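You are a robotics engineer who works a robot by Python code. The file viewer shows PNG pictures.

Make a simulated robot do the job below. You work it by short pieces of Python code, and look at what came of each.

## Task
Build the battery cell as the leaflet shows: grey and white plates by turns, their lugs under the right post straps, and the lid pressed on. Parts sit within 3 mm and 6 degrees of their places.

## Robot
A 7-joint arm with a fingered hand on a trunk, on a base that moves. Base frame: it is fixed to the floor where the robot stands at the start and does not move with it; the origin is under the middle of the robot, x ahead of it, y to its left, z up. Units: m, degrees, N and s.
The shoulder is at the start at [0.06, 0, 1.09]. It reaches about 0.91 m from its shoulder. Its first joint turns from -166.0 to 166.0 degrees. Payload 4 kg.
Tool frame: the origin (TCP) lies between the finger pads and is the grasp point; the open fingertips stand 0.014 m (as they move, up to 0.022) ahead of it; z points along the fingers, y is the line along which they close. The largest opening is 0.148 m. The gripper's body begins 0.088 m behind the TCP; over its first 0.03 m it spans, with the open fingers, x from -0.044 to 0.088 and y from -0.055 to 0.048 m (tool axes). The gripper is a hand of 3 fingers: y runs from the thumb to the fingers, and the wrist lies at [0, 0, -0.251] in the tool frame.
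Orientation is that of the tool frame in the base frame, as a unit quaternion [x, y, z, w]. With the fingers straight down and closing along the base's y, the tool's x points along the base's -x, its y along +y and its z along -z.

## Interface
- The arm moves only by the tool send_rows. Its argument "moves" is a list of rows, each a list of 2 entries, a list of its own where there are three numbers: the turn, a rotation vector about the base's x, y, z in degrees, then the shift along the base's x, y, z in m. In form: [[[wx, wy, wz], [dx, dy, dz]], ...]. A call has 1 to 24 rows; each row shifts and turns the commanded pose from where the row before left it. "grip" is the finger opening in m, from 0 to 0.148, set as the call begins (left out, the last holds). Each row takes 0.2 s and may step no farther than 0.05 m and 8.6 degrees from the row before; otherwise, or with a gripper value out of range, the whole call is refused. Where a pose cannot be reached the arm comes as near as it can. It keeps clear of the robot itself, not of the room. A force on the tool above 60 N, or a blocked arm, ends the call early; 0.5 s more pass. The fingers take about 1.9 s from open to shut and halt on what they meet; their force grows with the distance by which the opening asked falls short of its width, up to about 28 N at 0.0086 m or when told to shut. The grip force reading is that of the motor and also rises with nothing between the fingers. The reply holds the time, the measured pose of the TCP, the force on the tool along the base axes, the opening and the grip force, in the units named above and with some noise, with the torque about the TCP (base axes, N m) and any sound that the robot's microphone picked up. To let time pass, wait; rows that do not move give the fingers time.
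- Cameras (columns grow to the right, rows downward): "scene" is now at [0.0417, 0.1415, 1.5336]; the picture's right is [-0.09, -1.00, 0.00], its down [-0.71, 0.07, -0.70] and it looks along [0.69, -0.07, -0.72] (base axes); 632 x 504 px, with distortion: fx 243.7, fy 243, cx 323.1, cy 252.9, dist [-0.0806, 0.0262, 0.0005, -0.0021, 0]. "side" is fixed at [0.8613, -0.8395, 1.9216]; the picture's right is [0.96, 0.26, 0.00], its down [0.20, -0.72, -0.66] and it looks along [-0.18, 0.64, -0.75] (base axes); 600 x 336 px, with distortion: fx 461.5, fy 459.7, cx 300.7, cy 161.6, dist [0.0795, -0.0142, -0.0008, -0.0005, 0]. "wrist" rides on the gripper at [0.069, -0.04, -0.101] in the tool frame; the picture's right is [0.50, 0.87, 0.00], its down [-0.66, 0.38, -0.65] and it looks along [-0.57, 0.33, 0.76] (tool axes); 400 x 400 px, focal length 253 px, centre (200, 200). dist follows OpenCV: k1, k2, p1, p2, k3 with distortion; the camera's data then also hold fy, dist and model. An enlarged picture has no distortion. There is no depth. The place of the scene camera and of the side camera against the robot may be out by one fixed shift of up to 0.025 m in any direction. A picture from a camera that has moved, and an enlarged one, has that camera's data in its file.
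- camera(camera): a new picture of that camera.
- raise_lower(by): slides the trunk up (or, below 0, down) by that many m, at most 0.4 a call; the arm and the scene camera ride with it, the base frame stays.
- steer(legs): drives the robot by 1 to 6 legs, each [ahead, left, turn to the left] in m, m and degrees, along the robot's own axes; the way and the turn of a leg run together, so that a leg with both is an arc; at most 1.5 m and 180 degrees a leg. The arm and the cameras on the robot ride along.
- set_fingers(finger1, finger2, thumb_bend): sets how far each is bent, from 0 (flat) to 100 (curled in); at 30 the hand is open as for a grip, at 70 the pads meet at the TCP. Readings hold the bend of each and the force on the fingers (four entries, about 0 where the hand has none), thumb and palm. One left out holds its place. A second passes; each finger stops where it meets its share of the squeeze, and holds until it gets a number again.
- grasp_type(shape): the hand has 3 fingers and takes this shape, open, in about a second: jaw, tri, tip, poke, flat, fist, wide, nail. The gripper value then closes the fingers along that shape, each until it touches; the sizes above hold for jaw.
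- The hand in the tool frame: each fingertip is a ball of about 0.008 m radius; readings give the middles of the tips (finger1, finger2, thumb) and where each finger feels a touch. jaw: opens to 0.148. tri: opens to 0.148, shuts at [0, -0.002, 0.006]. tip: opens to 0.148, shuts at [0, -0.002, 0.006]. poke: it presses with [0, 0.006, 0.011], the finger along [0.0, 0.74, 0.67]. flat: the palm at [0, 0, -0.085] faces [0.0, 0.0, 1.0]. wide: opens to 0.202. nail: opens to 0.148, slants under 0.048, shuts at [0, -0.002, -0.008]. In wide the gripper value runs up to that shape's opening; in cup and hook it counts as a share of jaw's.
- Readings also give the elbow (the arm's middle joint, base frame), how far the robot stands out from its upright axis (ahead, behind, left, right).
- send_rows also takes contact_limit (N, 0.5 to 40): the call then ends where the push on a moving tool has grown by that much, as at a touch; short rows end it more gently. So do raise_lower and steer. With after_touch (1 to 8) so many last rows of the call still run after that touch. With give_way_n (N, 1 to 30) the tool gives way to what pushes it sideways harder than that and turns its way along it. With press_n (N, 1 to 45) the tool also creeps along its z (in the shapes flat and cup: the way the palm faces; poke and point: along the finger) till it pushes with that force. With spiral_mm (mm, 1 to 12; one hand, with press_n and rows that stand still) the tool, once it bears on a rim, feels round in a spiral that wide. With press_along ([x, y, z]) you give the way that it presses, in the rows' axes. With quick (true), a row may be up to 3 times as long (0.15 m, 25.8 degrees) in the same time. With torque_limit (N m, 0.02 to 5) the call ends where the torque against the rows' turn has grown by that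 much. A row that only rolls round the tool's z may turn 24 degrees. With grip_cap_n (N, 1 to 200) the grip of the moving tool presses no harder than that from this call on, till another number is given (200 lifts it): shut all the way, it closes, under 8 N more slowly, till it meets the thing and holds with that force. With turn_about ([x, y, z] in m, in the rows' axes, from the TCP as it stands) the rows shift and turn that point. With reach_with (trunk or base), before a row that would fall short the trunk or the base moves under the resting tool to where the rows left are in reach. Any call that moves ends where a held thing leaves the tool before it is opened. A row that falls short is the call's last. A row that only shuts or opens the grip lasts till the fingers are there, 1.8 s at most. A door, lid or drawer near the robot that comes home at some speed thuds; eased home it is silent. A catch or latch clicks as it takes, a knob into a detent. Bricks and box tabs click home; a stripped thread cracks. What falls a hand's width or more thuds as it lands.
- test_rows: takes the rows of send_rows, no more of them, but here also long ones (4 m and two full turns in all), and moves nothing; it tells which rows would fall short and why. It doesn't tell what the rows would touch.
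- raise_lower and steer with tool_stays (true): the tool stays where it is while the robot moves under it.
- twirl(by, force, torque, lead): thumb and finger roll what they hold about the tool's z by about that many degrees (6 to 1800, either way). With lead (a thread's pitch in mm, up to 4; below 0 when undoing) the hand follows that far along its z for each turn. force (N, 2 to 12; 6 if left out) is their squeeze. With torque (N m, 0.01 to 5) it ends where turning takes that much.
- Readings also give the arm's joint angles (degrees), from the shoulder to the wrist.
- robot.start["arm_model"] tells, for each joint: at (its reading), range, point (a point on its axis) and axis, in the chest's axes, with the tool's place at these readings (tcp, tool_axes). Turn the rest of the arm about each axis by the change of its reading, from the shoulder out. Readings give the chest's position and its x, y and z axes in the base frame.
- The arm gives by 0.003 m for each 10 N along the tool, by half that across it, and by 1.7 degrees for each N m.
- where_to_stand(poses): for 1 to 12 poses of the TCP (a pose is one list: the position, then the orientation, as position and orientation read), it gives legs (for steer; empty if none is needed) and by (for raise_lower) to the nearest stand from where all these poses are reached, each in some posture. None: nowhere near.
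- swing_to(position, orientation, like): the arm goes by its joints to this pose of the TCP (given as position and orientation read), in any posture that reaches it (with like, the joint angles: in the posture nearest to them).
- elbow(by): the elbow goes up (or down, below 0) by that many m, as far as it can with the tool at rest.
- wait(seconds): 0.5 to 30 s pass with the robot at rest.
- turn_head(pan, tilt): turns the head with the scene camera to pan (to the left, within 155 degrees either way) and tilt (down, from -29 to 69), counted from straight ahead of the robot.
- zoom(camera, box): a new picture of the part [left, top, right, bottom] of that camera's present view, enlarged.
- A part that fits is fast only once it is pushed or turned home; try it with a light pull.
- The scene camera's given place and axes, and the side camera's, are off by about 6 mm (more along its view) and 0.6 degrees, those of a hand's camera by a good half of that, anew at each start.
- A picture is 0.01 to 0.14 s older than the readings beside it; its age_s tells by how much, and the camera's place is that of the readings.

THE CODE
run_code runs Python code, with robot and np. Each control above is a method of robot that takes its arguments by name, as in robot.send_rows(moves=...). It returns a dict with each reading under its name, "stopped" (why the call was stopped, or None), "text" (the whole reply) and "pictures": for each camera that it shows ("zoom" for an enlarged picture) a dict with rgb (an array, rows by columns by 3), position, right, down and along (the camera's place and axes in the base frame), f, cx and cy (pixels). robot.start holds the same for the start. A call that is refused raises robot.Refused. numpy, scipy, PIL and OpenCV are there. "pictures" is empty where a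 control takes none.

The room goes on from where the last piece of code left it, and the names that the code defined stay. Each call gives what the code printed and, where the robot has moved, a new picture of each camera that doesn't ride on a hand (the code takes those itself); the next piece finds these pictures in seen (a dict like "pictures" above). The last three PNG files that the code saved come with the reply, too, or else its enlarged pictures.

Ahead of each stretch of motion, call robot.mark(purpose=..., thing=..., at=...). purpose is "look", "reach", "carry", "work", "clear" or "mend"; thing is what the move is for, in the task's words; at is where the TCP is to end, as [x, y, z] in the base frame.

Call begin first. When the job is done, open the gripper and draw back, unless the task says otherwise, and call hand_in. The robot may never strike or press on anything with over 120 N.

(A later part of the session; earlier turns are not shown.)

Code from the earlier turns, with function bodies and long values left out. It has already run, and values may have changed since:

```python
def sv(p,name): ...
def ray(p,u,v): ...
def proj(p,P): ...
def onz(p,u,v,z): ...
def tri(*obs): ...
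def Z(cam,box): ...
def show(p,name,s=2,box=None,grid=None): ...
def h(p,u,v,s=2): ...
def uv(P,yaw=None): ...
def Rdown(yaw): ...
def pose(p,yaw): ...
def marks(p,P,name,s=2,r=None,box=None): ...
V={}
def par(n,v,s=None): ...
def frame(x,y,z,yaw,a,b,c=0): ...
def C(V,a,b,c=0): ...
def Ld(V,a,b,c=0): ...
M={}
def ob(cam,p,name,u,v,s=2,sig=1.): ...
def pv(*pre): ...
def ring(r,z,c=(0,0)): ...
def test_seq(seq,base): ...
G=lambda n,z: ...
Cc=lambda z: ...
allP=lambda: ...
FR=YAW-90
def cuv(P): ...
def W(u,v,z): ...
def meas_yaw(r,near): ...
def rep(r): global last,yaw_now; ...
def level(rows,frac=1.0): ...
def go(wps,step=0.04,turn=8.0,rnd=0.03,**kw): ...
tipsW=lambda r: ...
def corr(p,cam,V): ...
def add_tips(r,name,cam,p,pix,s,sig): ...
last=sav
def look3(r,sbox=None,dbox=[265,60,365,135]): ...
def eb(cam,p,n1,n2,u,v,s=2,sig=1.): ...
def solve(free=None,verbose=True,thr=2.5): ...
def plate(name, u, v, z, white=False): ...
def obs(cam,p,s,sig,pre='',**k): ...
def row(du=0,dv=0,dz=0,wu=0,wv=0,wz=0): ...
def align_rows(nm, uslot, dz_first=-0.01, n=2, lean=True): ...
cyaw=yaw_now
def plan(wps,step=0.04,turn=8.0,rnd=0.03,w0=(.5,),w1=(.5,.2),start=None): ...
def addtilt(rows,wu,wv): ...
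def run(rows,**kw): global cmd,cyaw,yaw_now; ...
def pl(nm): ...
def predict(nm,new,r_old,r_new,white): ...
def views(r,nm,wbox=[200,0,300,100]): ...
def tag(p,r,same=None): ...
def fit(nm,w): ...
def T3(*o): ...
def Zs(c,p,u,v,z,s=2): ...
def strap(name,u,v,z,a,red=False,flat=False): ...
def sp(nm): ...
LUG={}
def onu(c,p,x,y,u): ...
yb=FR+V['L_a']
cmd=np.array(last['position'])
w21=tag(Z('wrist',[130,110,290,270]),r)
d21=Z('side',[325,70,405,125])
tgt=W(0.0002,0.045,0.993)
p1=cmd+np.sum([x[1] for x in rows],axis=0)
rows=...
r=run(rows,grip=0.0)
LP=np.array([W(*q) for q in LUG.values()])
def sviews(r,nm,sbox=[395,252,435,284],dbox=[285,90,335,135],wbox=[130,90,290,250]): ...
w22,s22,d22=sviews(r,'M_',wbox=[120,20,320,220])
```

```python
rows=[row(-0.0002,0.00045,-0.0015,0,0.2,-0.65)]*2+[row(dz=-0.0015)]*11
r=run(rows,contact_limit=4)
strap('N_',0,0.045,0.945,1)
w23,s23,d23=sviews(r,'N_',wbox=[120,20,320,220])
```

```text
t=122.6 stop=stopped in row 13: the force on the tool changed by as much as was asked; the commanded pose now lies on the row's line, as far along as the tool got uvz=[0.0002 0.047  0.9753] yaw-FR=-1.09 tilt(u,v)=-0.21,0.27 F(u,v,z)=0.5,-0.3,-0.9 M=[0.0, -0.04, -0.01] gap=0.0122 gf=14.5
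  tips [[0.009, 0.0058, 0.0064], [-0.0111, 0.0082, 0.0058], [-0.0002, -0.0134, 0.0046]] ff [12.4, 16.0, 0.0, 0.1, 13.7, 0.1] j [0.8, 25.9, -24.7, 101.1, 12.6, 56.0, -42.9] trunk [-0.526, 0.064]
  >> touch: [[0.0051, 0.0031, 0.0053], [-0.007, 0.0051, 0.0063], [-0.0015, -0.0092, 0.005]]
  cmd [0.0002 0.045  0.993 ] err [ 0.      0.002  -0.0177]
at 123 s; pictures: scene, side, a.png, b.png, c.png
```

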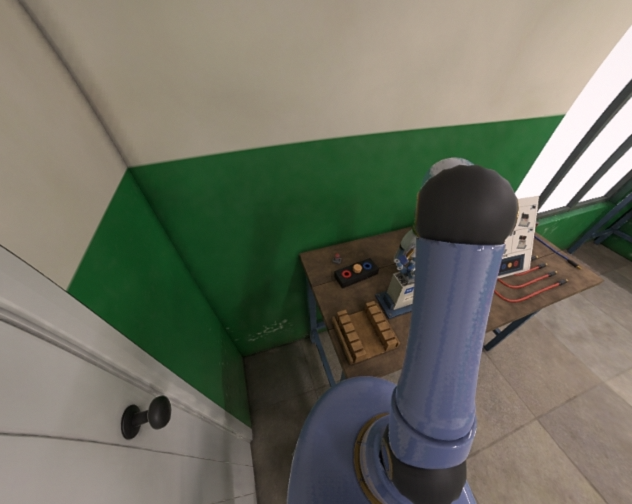

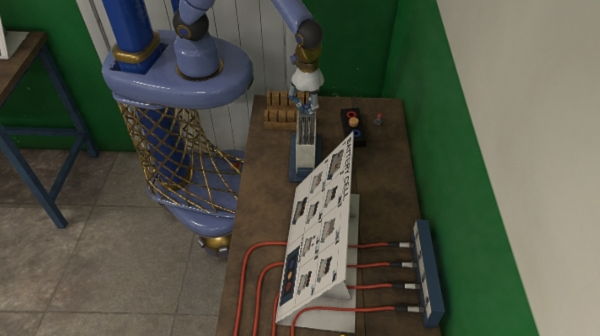

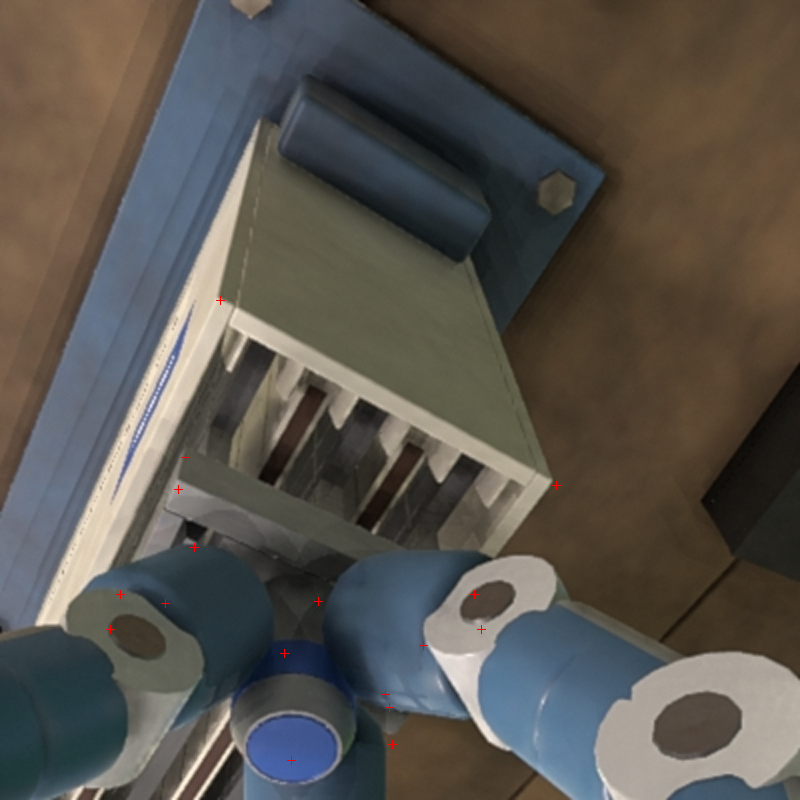

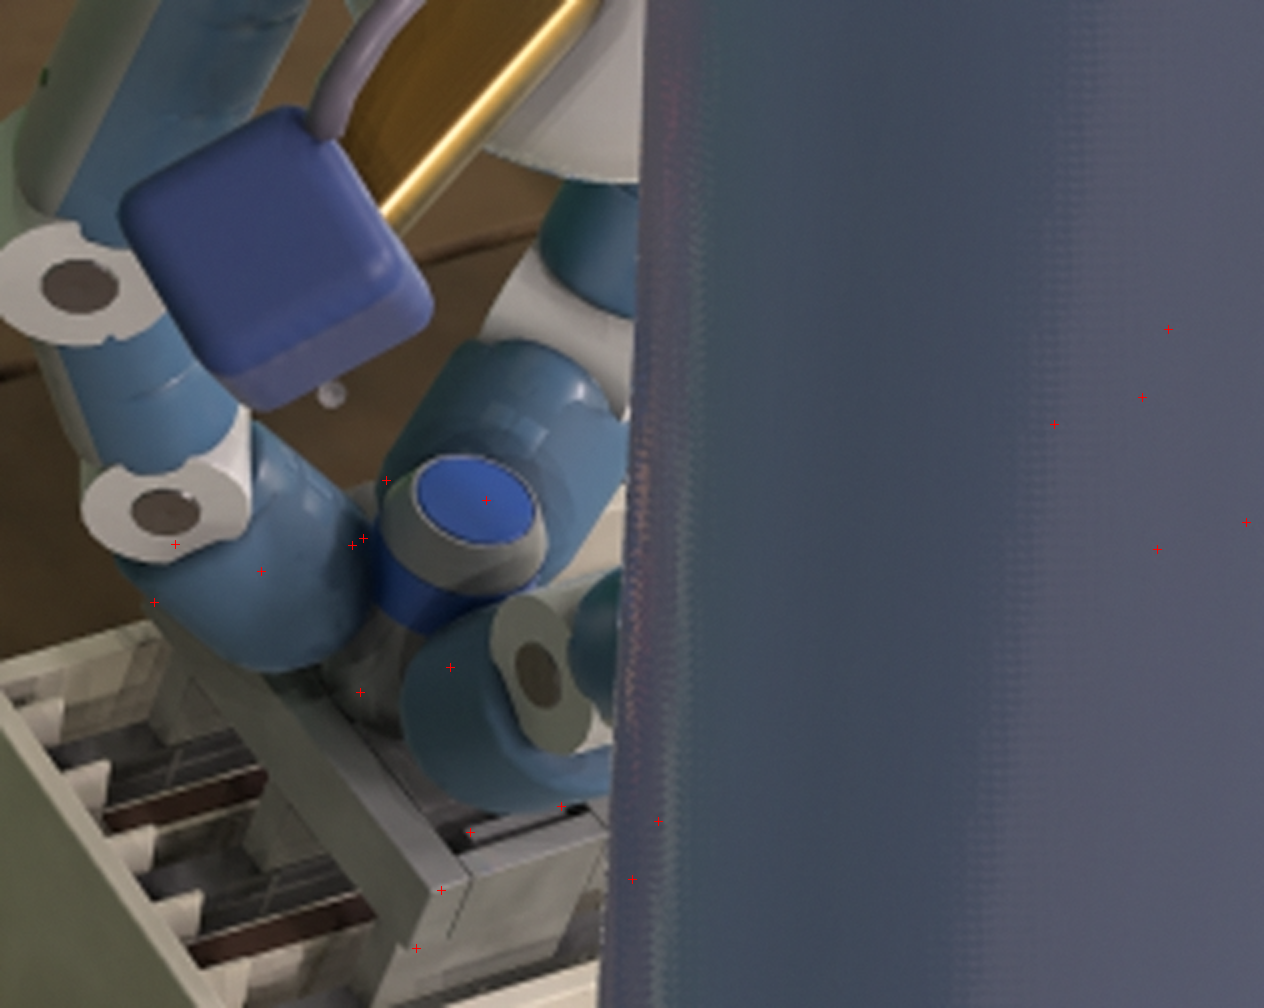

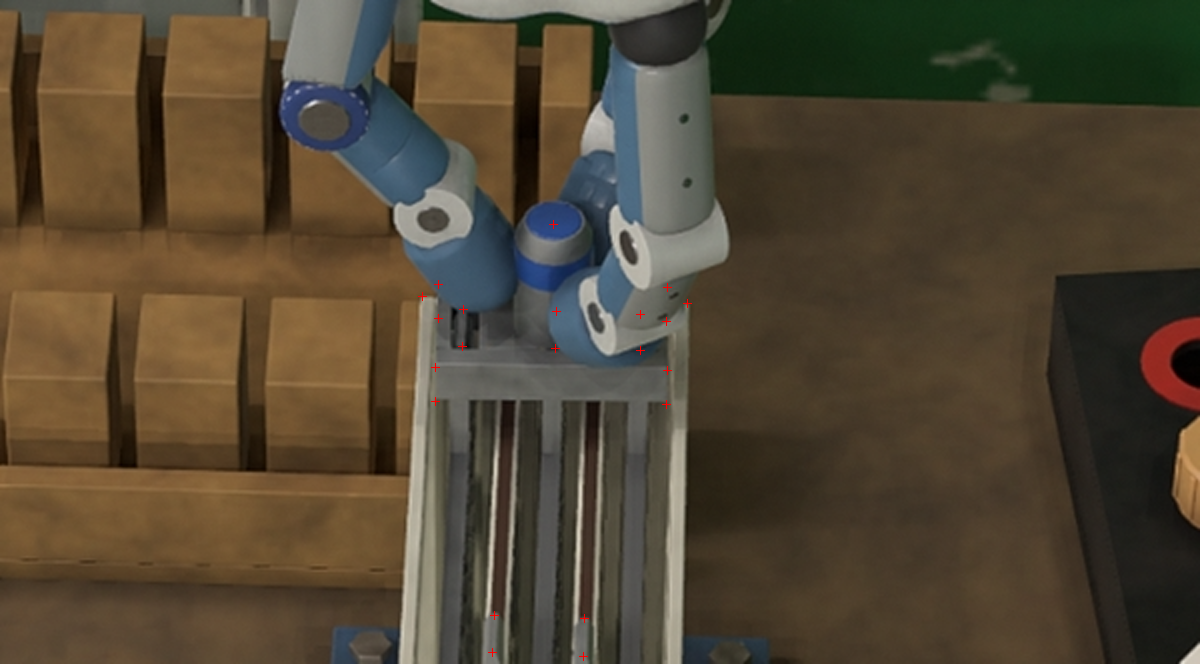

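```python
robot.mark(purpose='clear',thing='blue post strap',at=list(map(float,cmd+[0,0,0.04])))
r=run([row(0,-0.0004,0)],grip=0.034)
yr=FR+V['R_a']
tgt=W(V['R_u'],V['R_v'],0.866)
robot.mark(purpose='reach',thing='red post strap',at=list(map(float,tgt-[0,0,0.036])))
rows=addtilt(plan([(np.r_[cmd[:2],1.025],FR),(W(0.12,0.107,1.0),FR+26),(tgt+[0,0,.06],yr),(tgt,yr)],step=0.034,rnd=0.03,w1=(.7,.45,.25,.12,.05)),-0.2,-0.15)
print(len(rows),robot.test_rows(moves=rows+[row(dz=-0.04)])['text'])
r=run(rows)
w24=tag(Z('wrist',[110,70,310,270]),r);marks(corr(w24,'w',V),np.vstack([tipsW(r),sp('R_')]),'a.png')
d24=Z('side',[335,80,425,135]);marks(corr(d24,'d',V),np.vstack([tipsW(r),sp('R_')]),'b.png')
s24=Z('scene',[385,252,450,304]);marks(corr(s24,'s',V),sp('N_'),'c.png')
d24b=Z('side',[285,90,335,135])
```

```text
t=124.0 stop=None uvz=[-0.0001  0.0458  0.9752] yaw-FR=-1.09 tilt(u,v)=-0.21,0.27 F(u,v,z)=-0.6,-0.9,-0.2 M=[0.02, -0.02, 0.02] gap=0.0337 gf=0.0
  tips [[0.021, 0.013, 0.0064], [-0.0202, 0.0118, 0.0058], [-0.0006, -0.0254, 0.0056]] ff [0.0, 0.0, 0.1, 0.0, 0.1, 0.0] j [1.0, 26.0, -24.6, 101.0, 12.6, 56.1, -43.0] trunk [-0.526, 0.064]
  cmd [0.0002 0.0466 0.9753] err [-0.0003 -0.0009 -0.0001]
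16 every row is in reach
fingertips at the last pose, as now bent (base frame): [[0.813, 0.385, 0.819], [0.851, 0.368, 0.819], [0.817, 0.343, 0.82]]
t=127.8 stop=None uvz=[0.2469 0.1734 0.8661] yaw-FR=51.70 tilt(u,v)=0.06,-0.41 F(u,v,z)=0.1,-0.3,-0.3 M=[0.01, 0.0, -0.02] gap=0.0344 gf=0.0
  tips [[0.021, 0.013, 0.0064], [-0.0221, 0.0123, 0.0064], [-0.0006, -0.0254, 0.0056]] ff [0.0, 0.1, 0.0, 0.1, 0.0, 0.0] j [-5.0, 65.7, -7.1, 45.1, 6.5, 69.3, -65.5] trunk [-0.526, 0.064]
  cmd [0.2473 0.1739 0.866 ] err [-0.0005 -0.0005  0.0001]
at 128 s; pictures: scene, side, a.png, b.png, c.png
```

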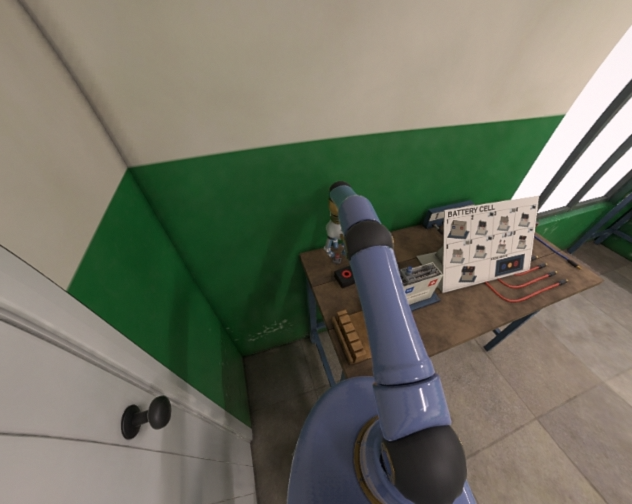

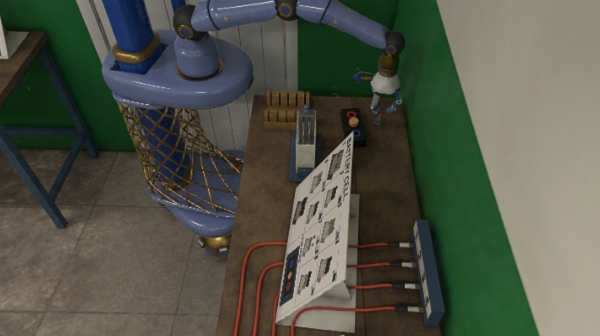

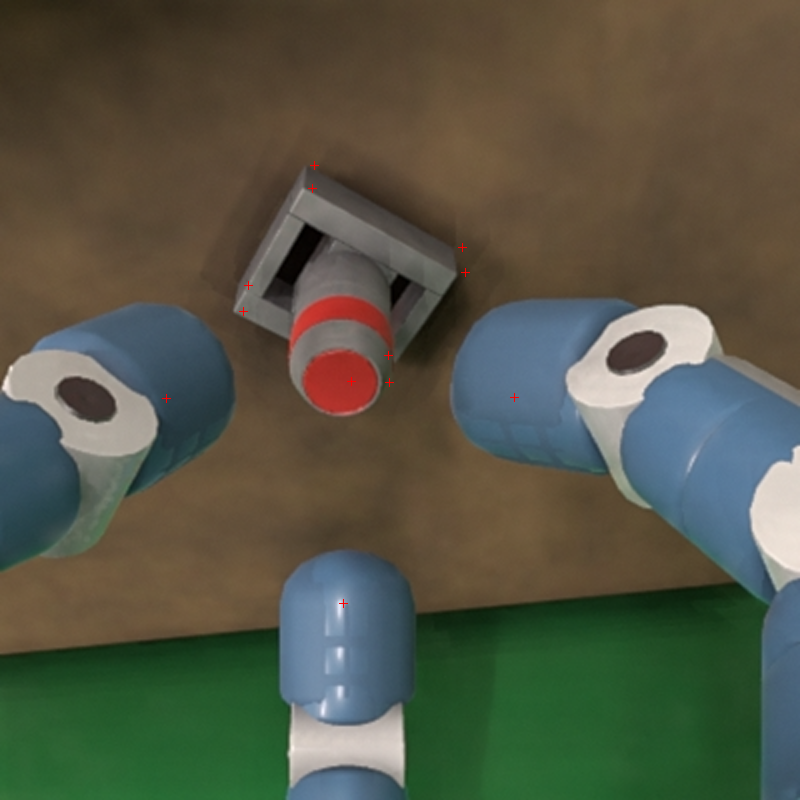

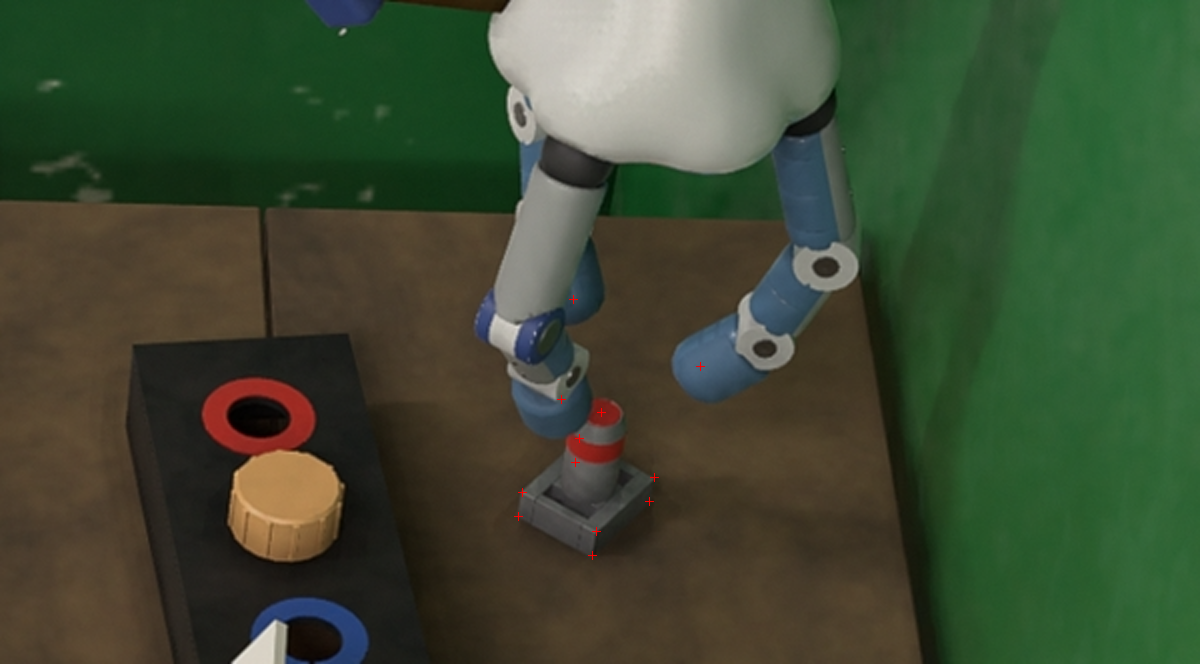

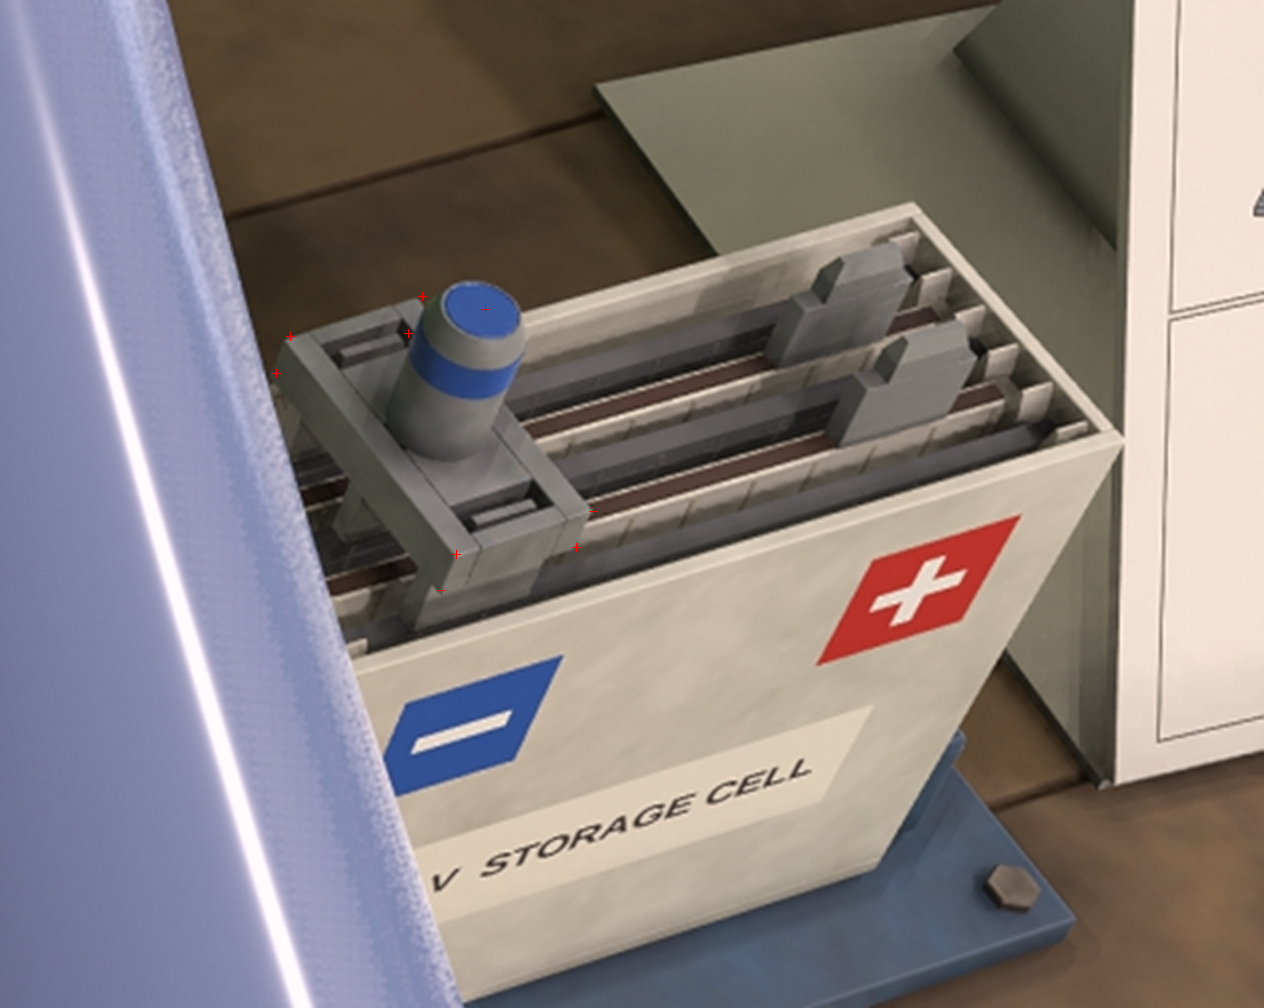

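```python
rows=[row(0.0003,-0.0004,-0.008),row(0.0002,-0.0003,-0.010),row(dz=-0.009),row(dz=-0.005),row(dz=-0.003),row(dz=-0.001)]
r=run(rows,contact_limit=4)
assert not r['stopped']
r=run([row()],grip=0.0,grip_cap_n=15)
assert r['finger_gap']>0.008 and min(r['finger forces'][0],r['finger forces'][1],r['finger forces'][4])>1
tgt=W(-0.0003,-0.0445,0.994)
robot.mark(purpose='carry',thing='red post strap',at=list(map(float,W(0,-0.0445,0.975))))
rows=[row(),row(dz=0.004),row(dz=0.01)]
p1=cmd+np.sum([x[1] for x in rows],axis=0)
rows+=addtilt(plan([(np.r_[p1[:2],0.92],yr),(W(0.12,0.06,1.035),FR+22),(W(0.02,-0.04,1.028),FR),(tgt+[0,0,0.02],FR),(tgt,FR)],step=0.034,rnd=0.035,w0=(.6,),w1=(.6,.35,.2,.1,.04),start=(p1,cyaw)),0.2,0.2)
print(len(rows))
r=run(rows,grip=0.0)
strap('O_',0,-0.0445,0.963,0,red=True)
w25,s25,d25=sviews(r,'O_',sbox=[410,245,450,277],wbox=[120,60,320,260])
```

```text
t=129.8 stop=None uvz=[0.2485 0.1719 0.8302] yaw-FR=51.70 tilt(u,v)=0.06,-0.41 F(u,v,z)=-0.1,0.6,-0.6 M=[-0.01, 0.02, 0.0] gap=0.0344 gf=0.1
  tips [[0.021, 0.013, 0.0064], [-0.0221, 0.0123, 0.0064], [-0.0006, -0.0254, 0.0056]] ff [0.1, 0.0, 0.0, 0.0, 0.0, 0.1] j [-4.8, 68.9, -6.7, 45.1, 6.5, 66.1, -65.5] trunk [-0.526, 0.064]
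  cmd [0.2478 0.1732 0.83  ] err [ 0.0006 -0.0013  0.0002]
t=131.4 stop=None uvz=[0.2484 0.172  0.8297] yaw-FR=51.70 tilt(u,v)=0.06,-0.41 F(u,v,z)=0.4,-1.2,0.1 M=[-0.01, 0.01, 0.0] gap=0.0114 gf=15.2
  tips [[0.011, 0.0069, 0.0058], [-0.0103, 0.0051, 0.0063], [-0.0009, -0.0136, 0.0064]] ff [13.2, 13.4, 0.0, 0.0, 12.8, 0.0] j [-4.8, 68.9, -6.8, 45.1, 6.5, 66.1, -65.5] trunk [-0.526, 0.064]
  >> touch: [[0.007, 0.0037, 0.006], [-0.0062, 0.0024, 0.0061], [0.0016, -0.0087, 0.0059]]
  cmd [0.2478 0.1732 0.83  ] err [ 0.0005 -0.0012 -0.0003]
21
t=135.9 stop=None uvz=[-0.0013 -0.0455  0.9956] yaw-FR=-0.11 tilt(u,v)=-0.32,0.04 F(u,v,z)=-0.3,0.2,-1.6 M=[0.03, 0.02, -0.02] gap=0.013 gf=14.8
  tips [[0.011, 0.0069, 0.0058], [-0.0109, 0.0062, 0.0068], [0.0007, -0.0134, 0.0042]] ff [14.4, 13.9, 0.0, 0.0, 13.2, 0.0] j [13.6, 32.9, -22.1, 85.4, 13.0, 64.6, -51.6] trunk [-0.526, 0.064]
  >> touch: [[0.0069, 0.0039, 0.0064], [-0.0063, 0.003, 0.0062], [0.0012, -0.0095, 0.0054]]
  cmd [-0.0003 -0.0445  0.994 ] err [-0.001  -0.001   0.0016]
at 136 s; pictures: scene, side, a.png, b.png, c.png
```

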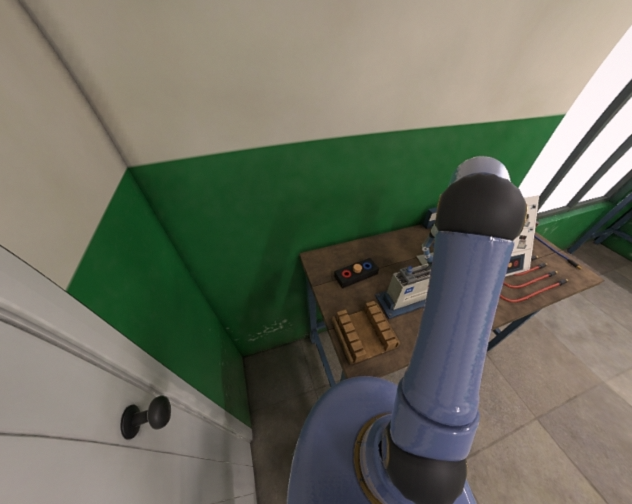

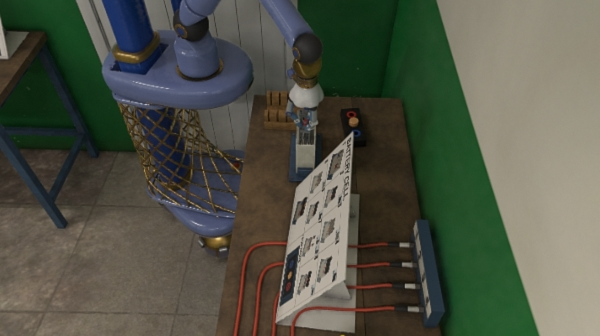

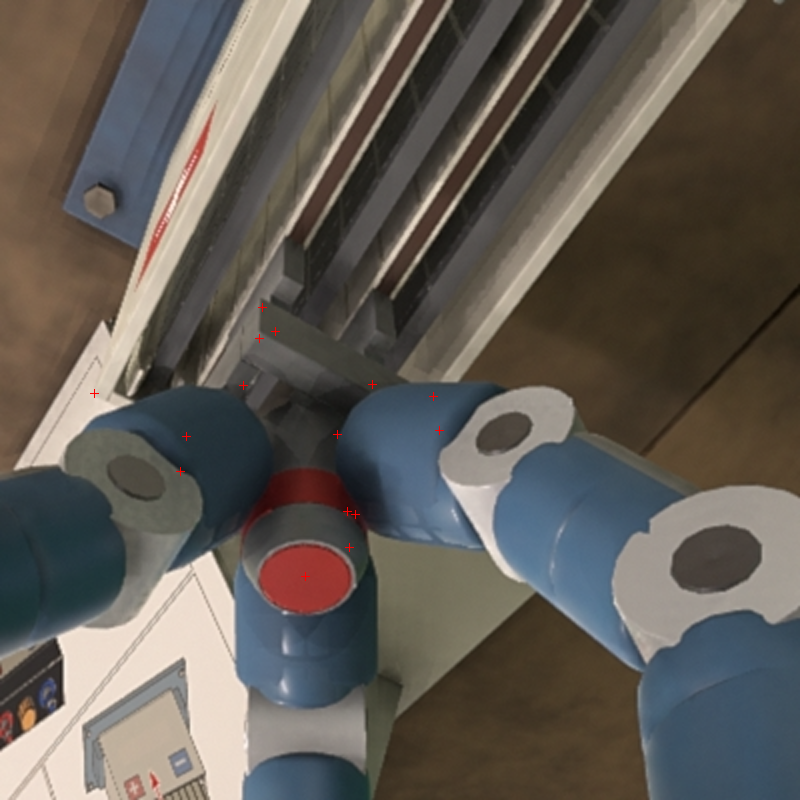

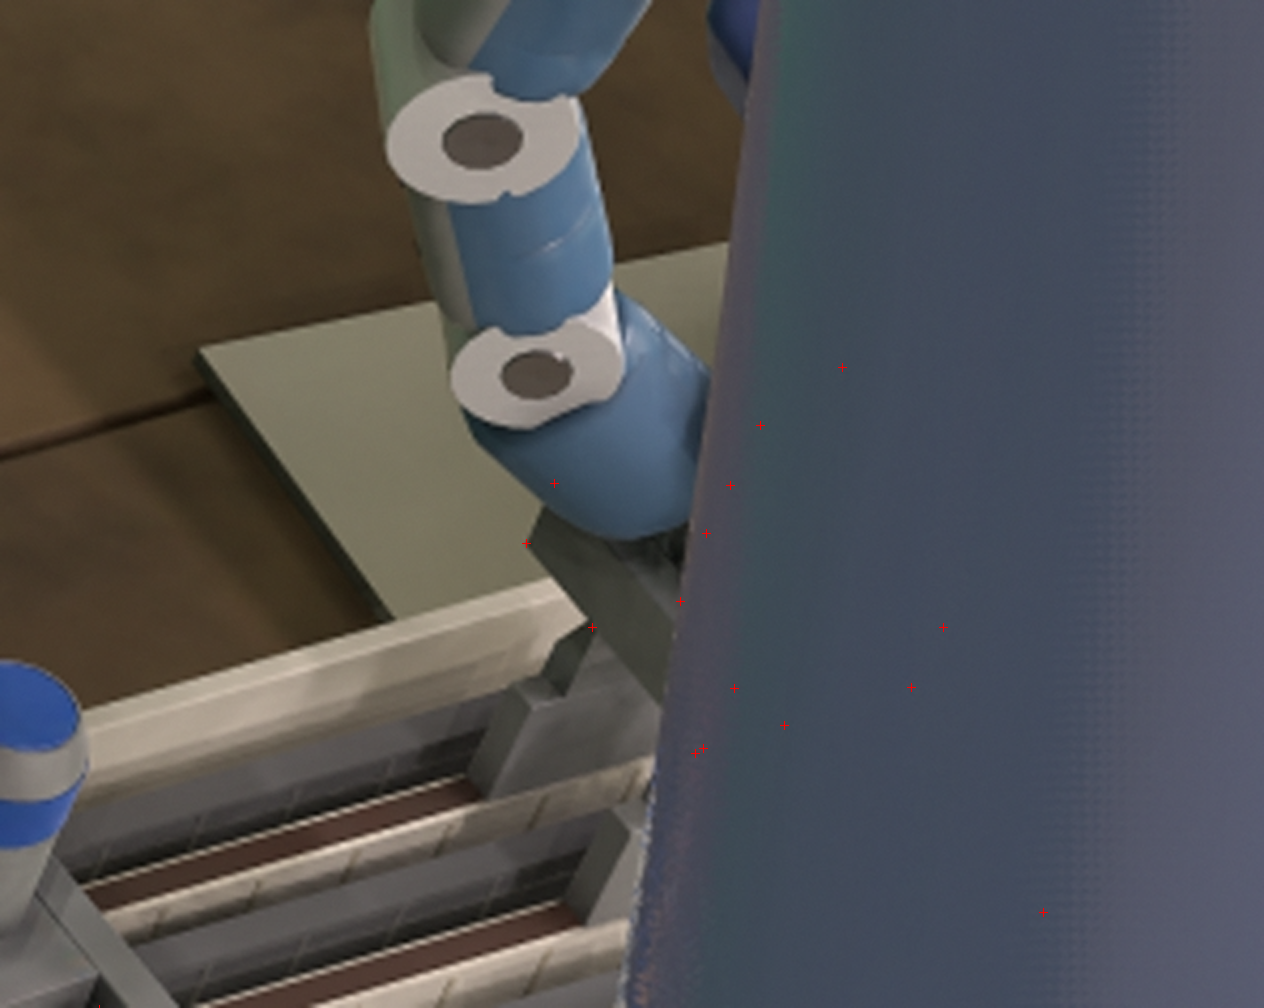

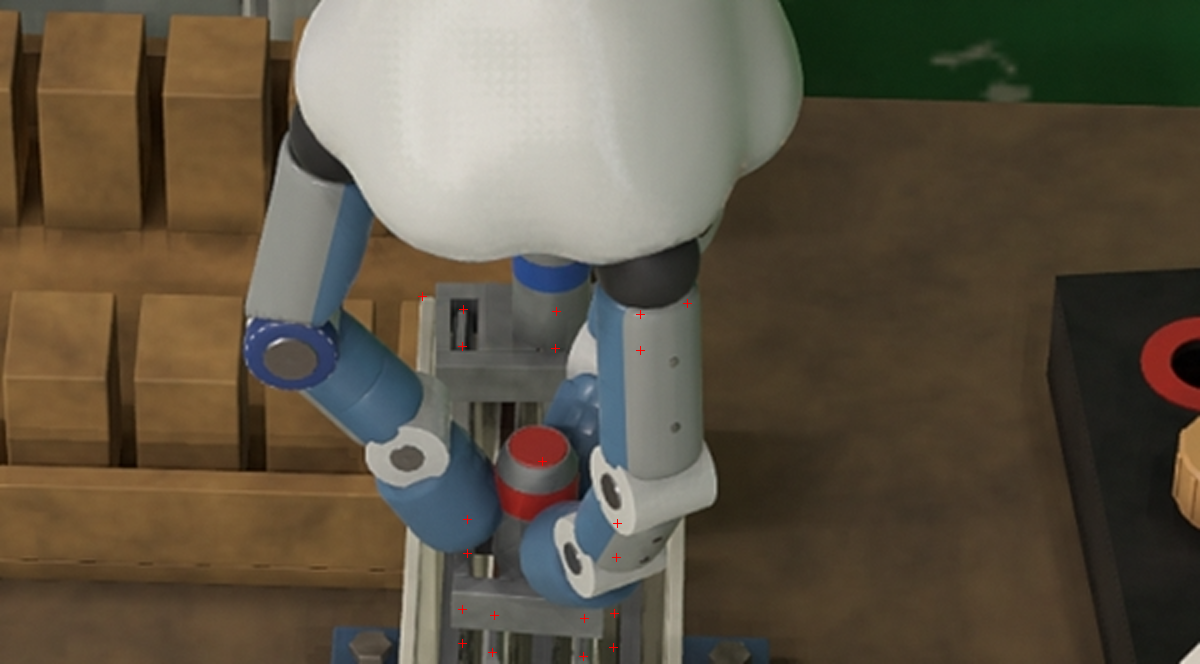

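```python
obs('w',w25,2,2.,'O_',FLb=(262,300),top=(305,578),cFR=(100,397),boltFR=(100,201))
obs('w',w25,2,3.,'O_',FL=(257,331))
eb('w',w25,'O_FLb','O_BLb',400,378,2,2)
obs('s',s25,2,2.5,'O_',BLb=(527,543));eb('s',s25,'O_FLb','O_BLb',655,700,2,3)
obs('d',d25,2,1.5,'O_',FR=(453,592),FRb=(451,628),BRb=(601,638),top=(538,445))
fit('O_',w25)
w25z=tag(Z('wrist',[165,105,235,175]),r,w25)
marks(corr(w25z,'w',V),np.vstack([sp('O_'),LP]),'a.png');marks(corr(s25,'s',V),sp('O_'),'b.png')
d25z=Z('side',[292,110,322,140]);marks(corr(d25z,'d',V),np.vstack([sp('O_'),LP]),'c.png')
```

```text
rms 0.7485984347243838
  big 232 w H_BLf [-4.4  0.3]
  big 298 s R_FL [-3.4  2.2]
  big 303 d R_FR [1.5 3.2]
O_u=-0.0017±0.0002, O_v=-0.0428±0.0002, O_z=0.9648±0.0002, O_a=-2.3375±0.5056, O_l=1.0662±0.3878, O_r=-0.2821±0.6409, n21_0=-0.0336±0.1030, n21_1=0.0292±0.1049, n21_2=-0.0347±0.1179, n21_3=-0.0004±0.0003, n21_4=0.0004±0.0004, n21_5=-0.0001±0.0007
at 136 s; pictures: a.png, b.png, c.png
```

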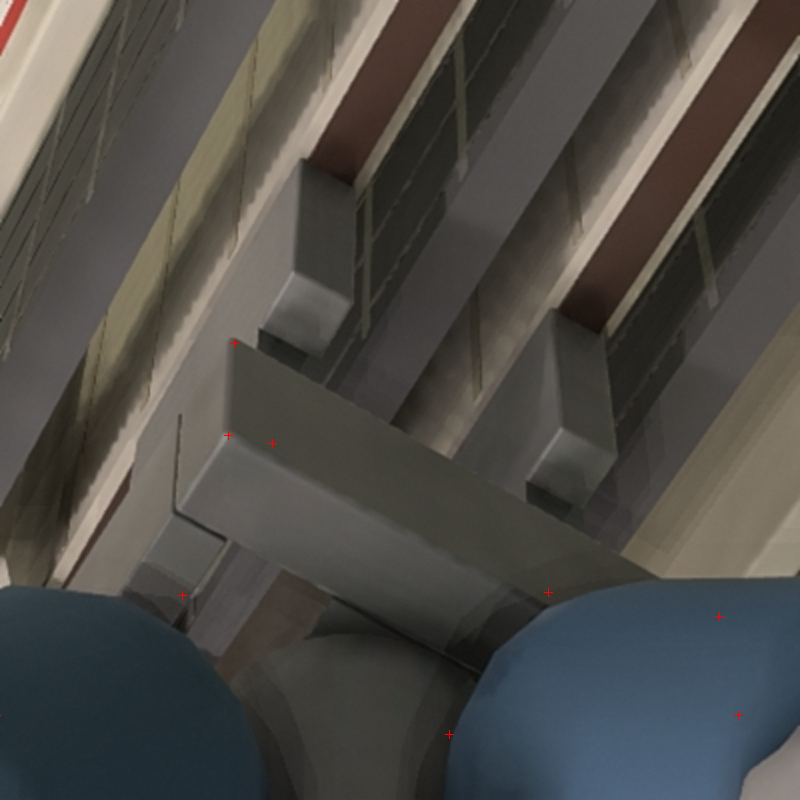

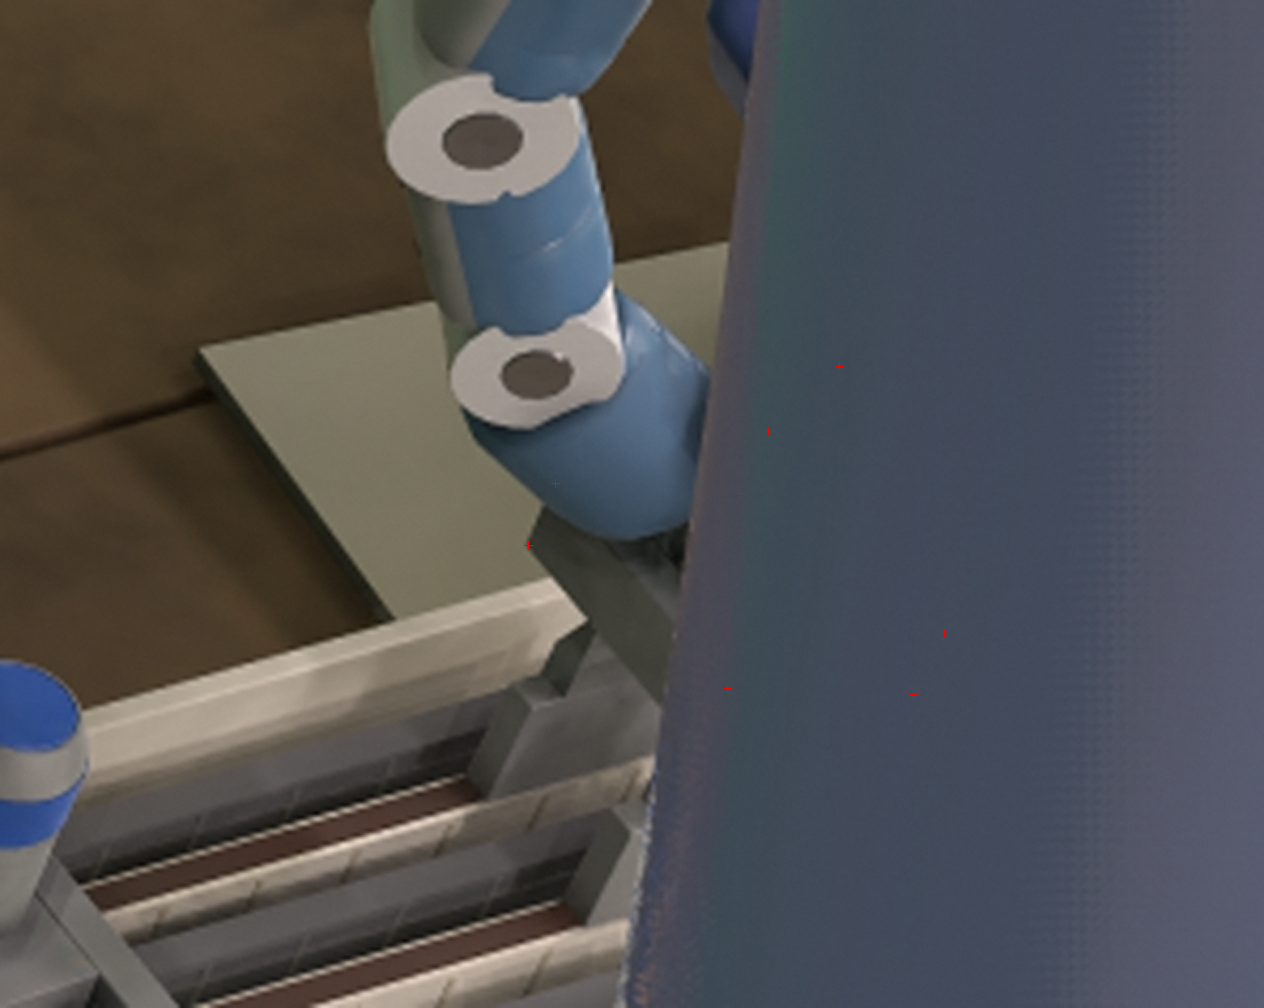

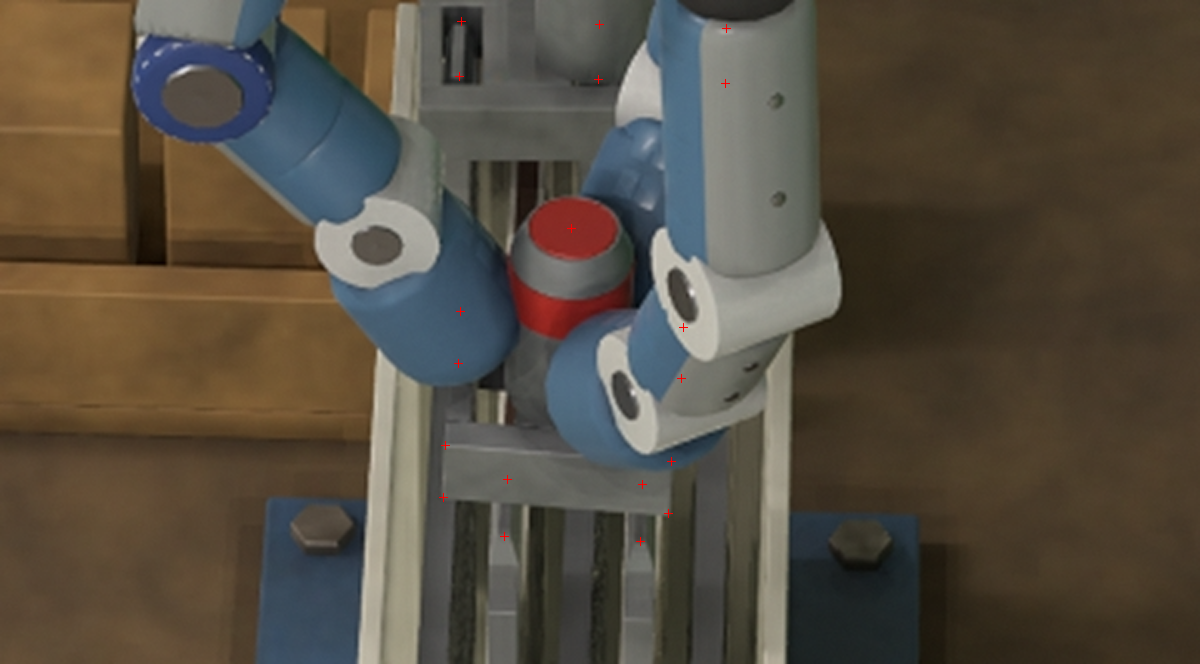

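```python
rows=[row(0.0009/3,-0.0016/3,-0.002,0.07,-0.3,0.6)]*3+[row(dz=-0.0015)]*12
r=run(rows,contact_limit=4)
strap('P_',0,-0.0447,0.945,0,red=True)
w26,s26,d26=sviews(r,'P_',sbox=[410,250,450,282],wbox=[120,60,320,260],dbox=[292,110,322,140])
```

```text
t=139.4 stop=stopped in row 15: the force on the tool changed by as much as was asked; the commanded pose now lies on the row's line, as far along as the tool got uvz=[ 0.0004 -0.0474  0.9753] yaw-FR=1.77 tilt(u,v)=0.62,0.51 F(u,v,z)=-0.3,0.8,-0.5 M=[-0.01, 0.02, 0.01] gap=0.0138 gf=14.8
  tips [[0.0112, 0.0073, 0.0053], [-0.0096, 0.0063, 0.005], [0.0007, -0.0134, 0.0042]] ff [15.7, 14.0, 0.0, 0.1, 13.3, 0.0] j [14.9, 34.3, -20.8, 86.5, 13.9, 61.6, -54.4] trunk [-0.525, 0.065]
  >> touch: [[0.0069, 0.0041, 0.0045], [-0.0057, 0.0027, 0.0042], [0.0008, -0.0088, 0.0045]]
  cmd [-0.0003 -0.0445  0.994 ] err [ 0.0007 -0.0029 -0.0187]
at 139 s; pictures: scene, side, a.png, b.png, c.png
```

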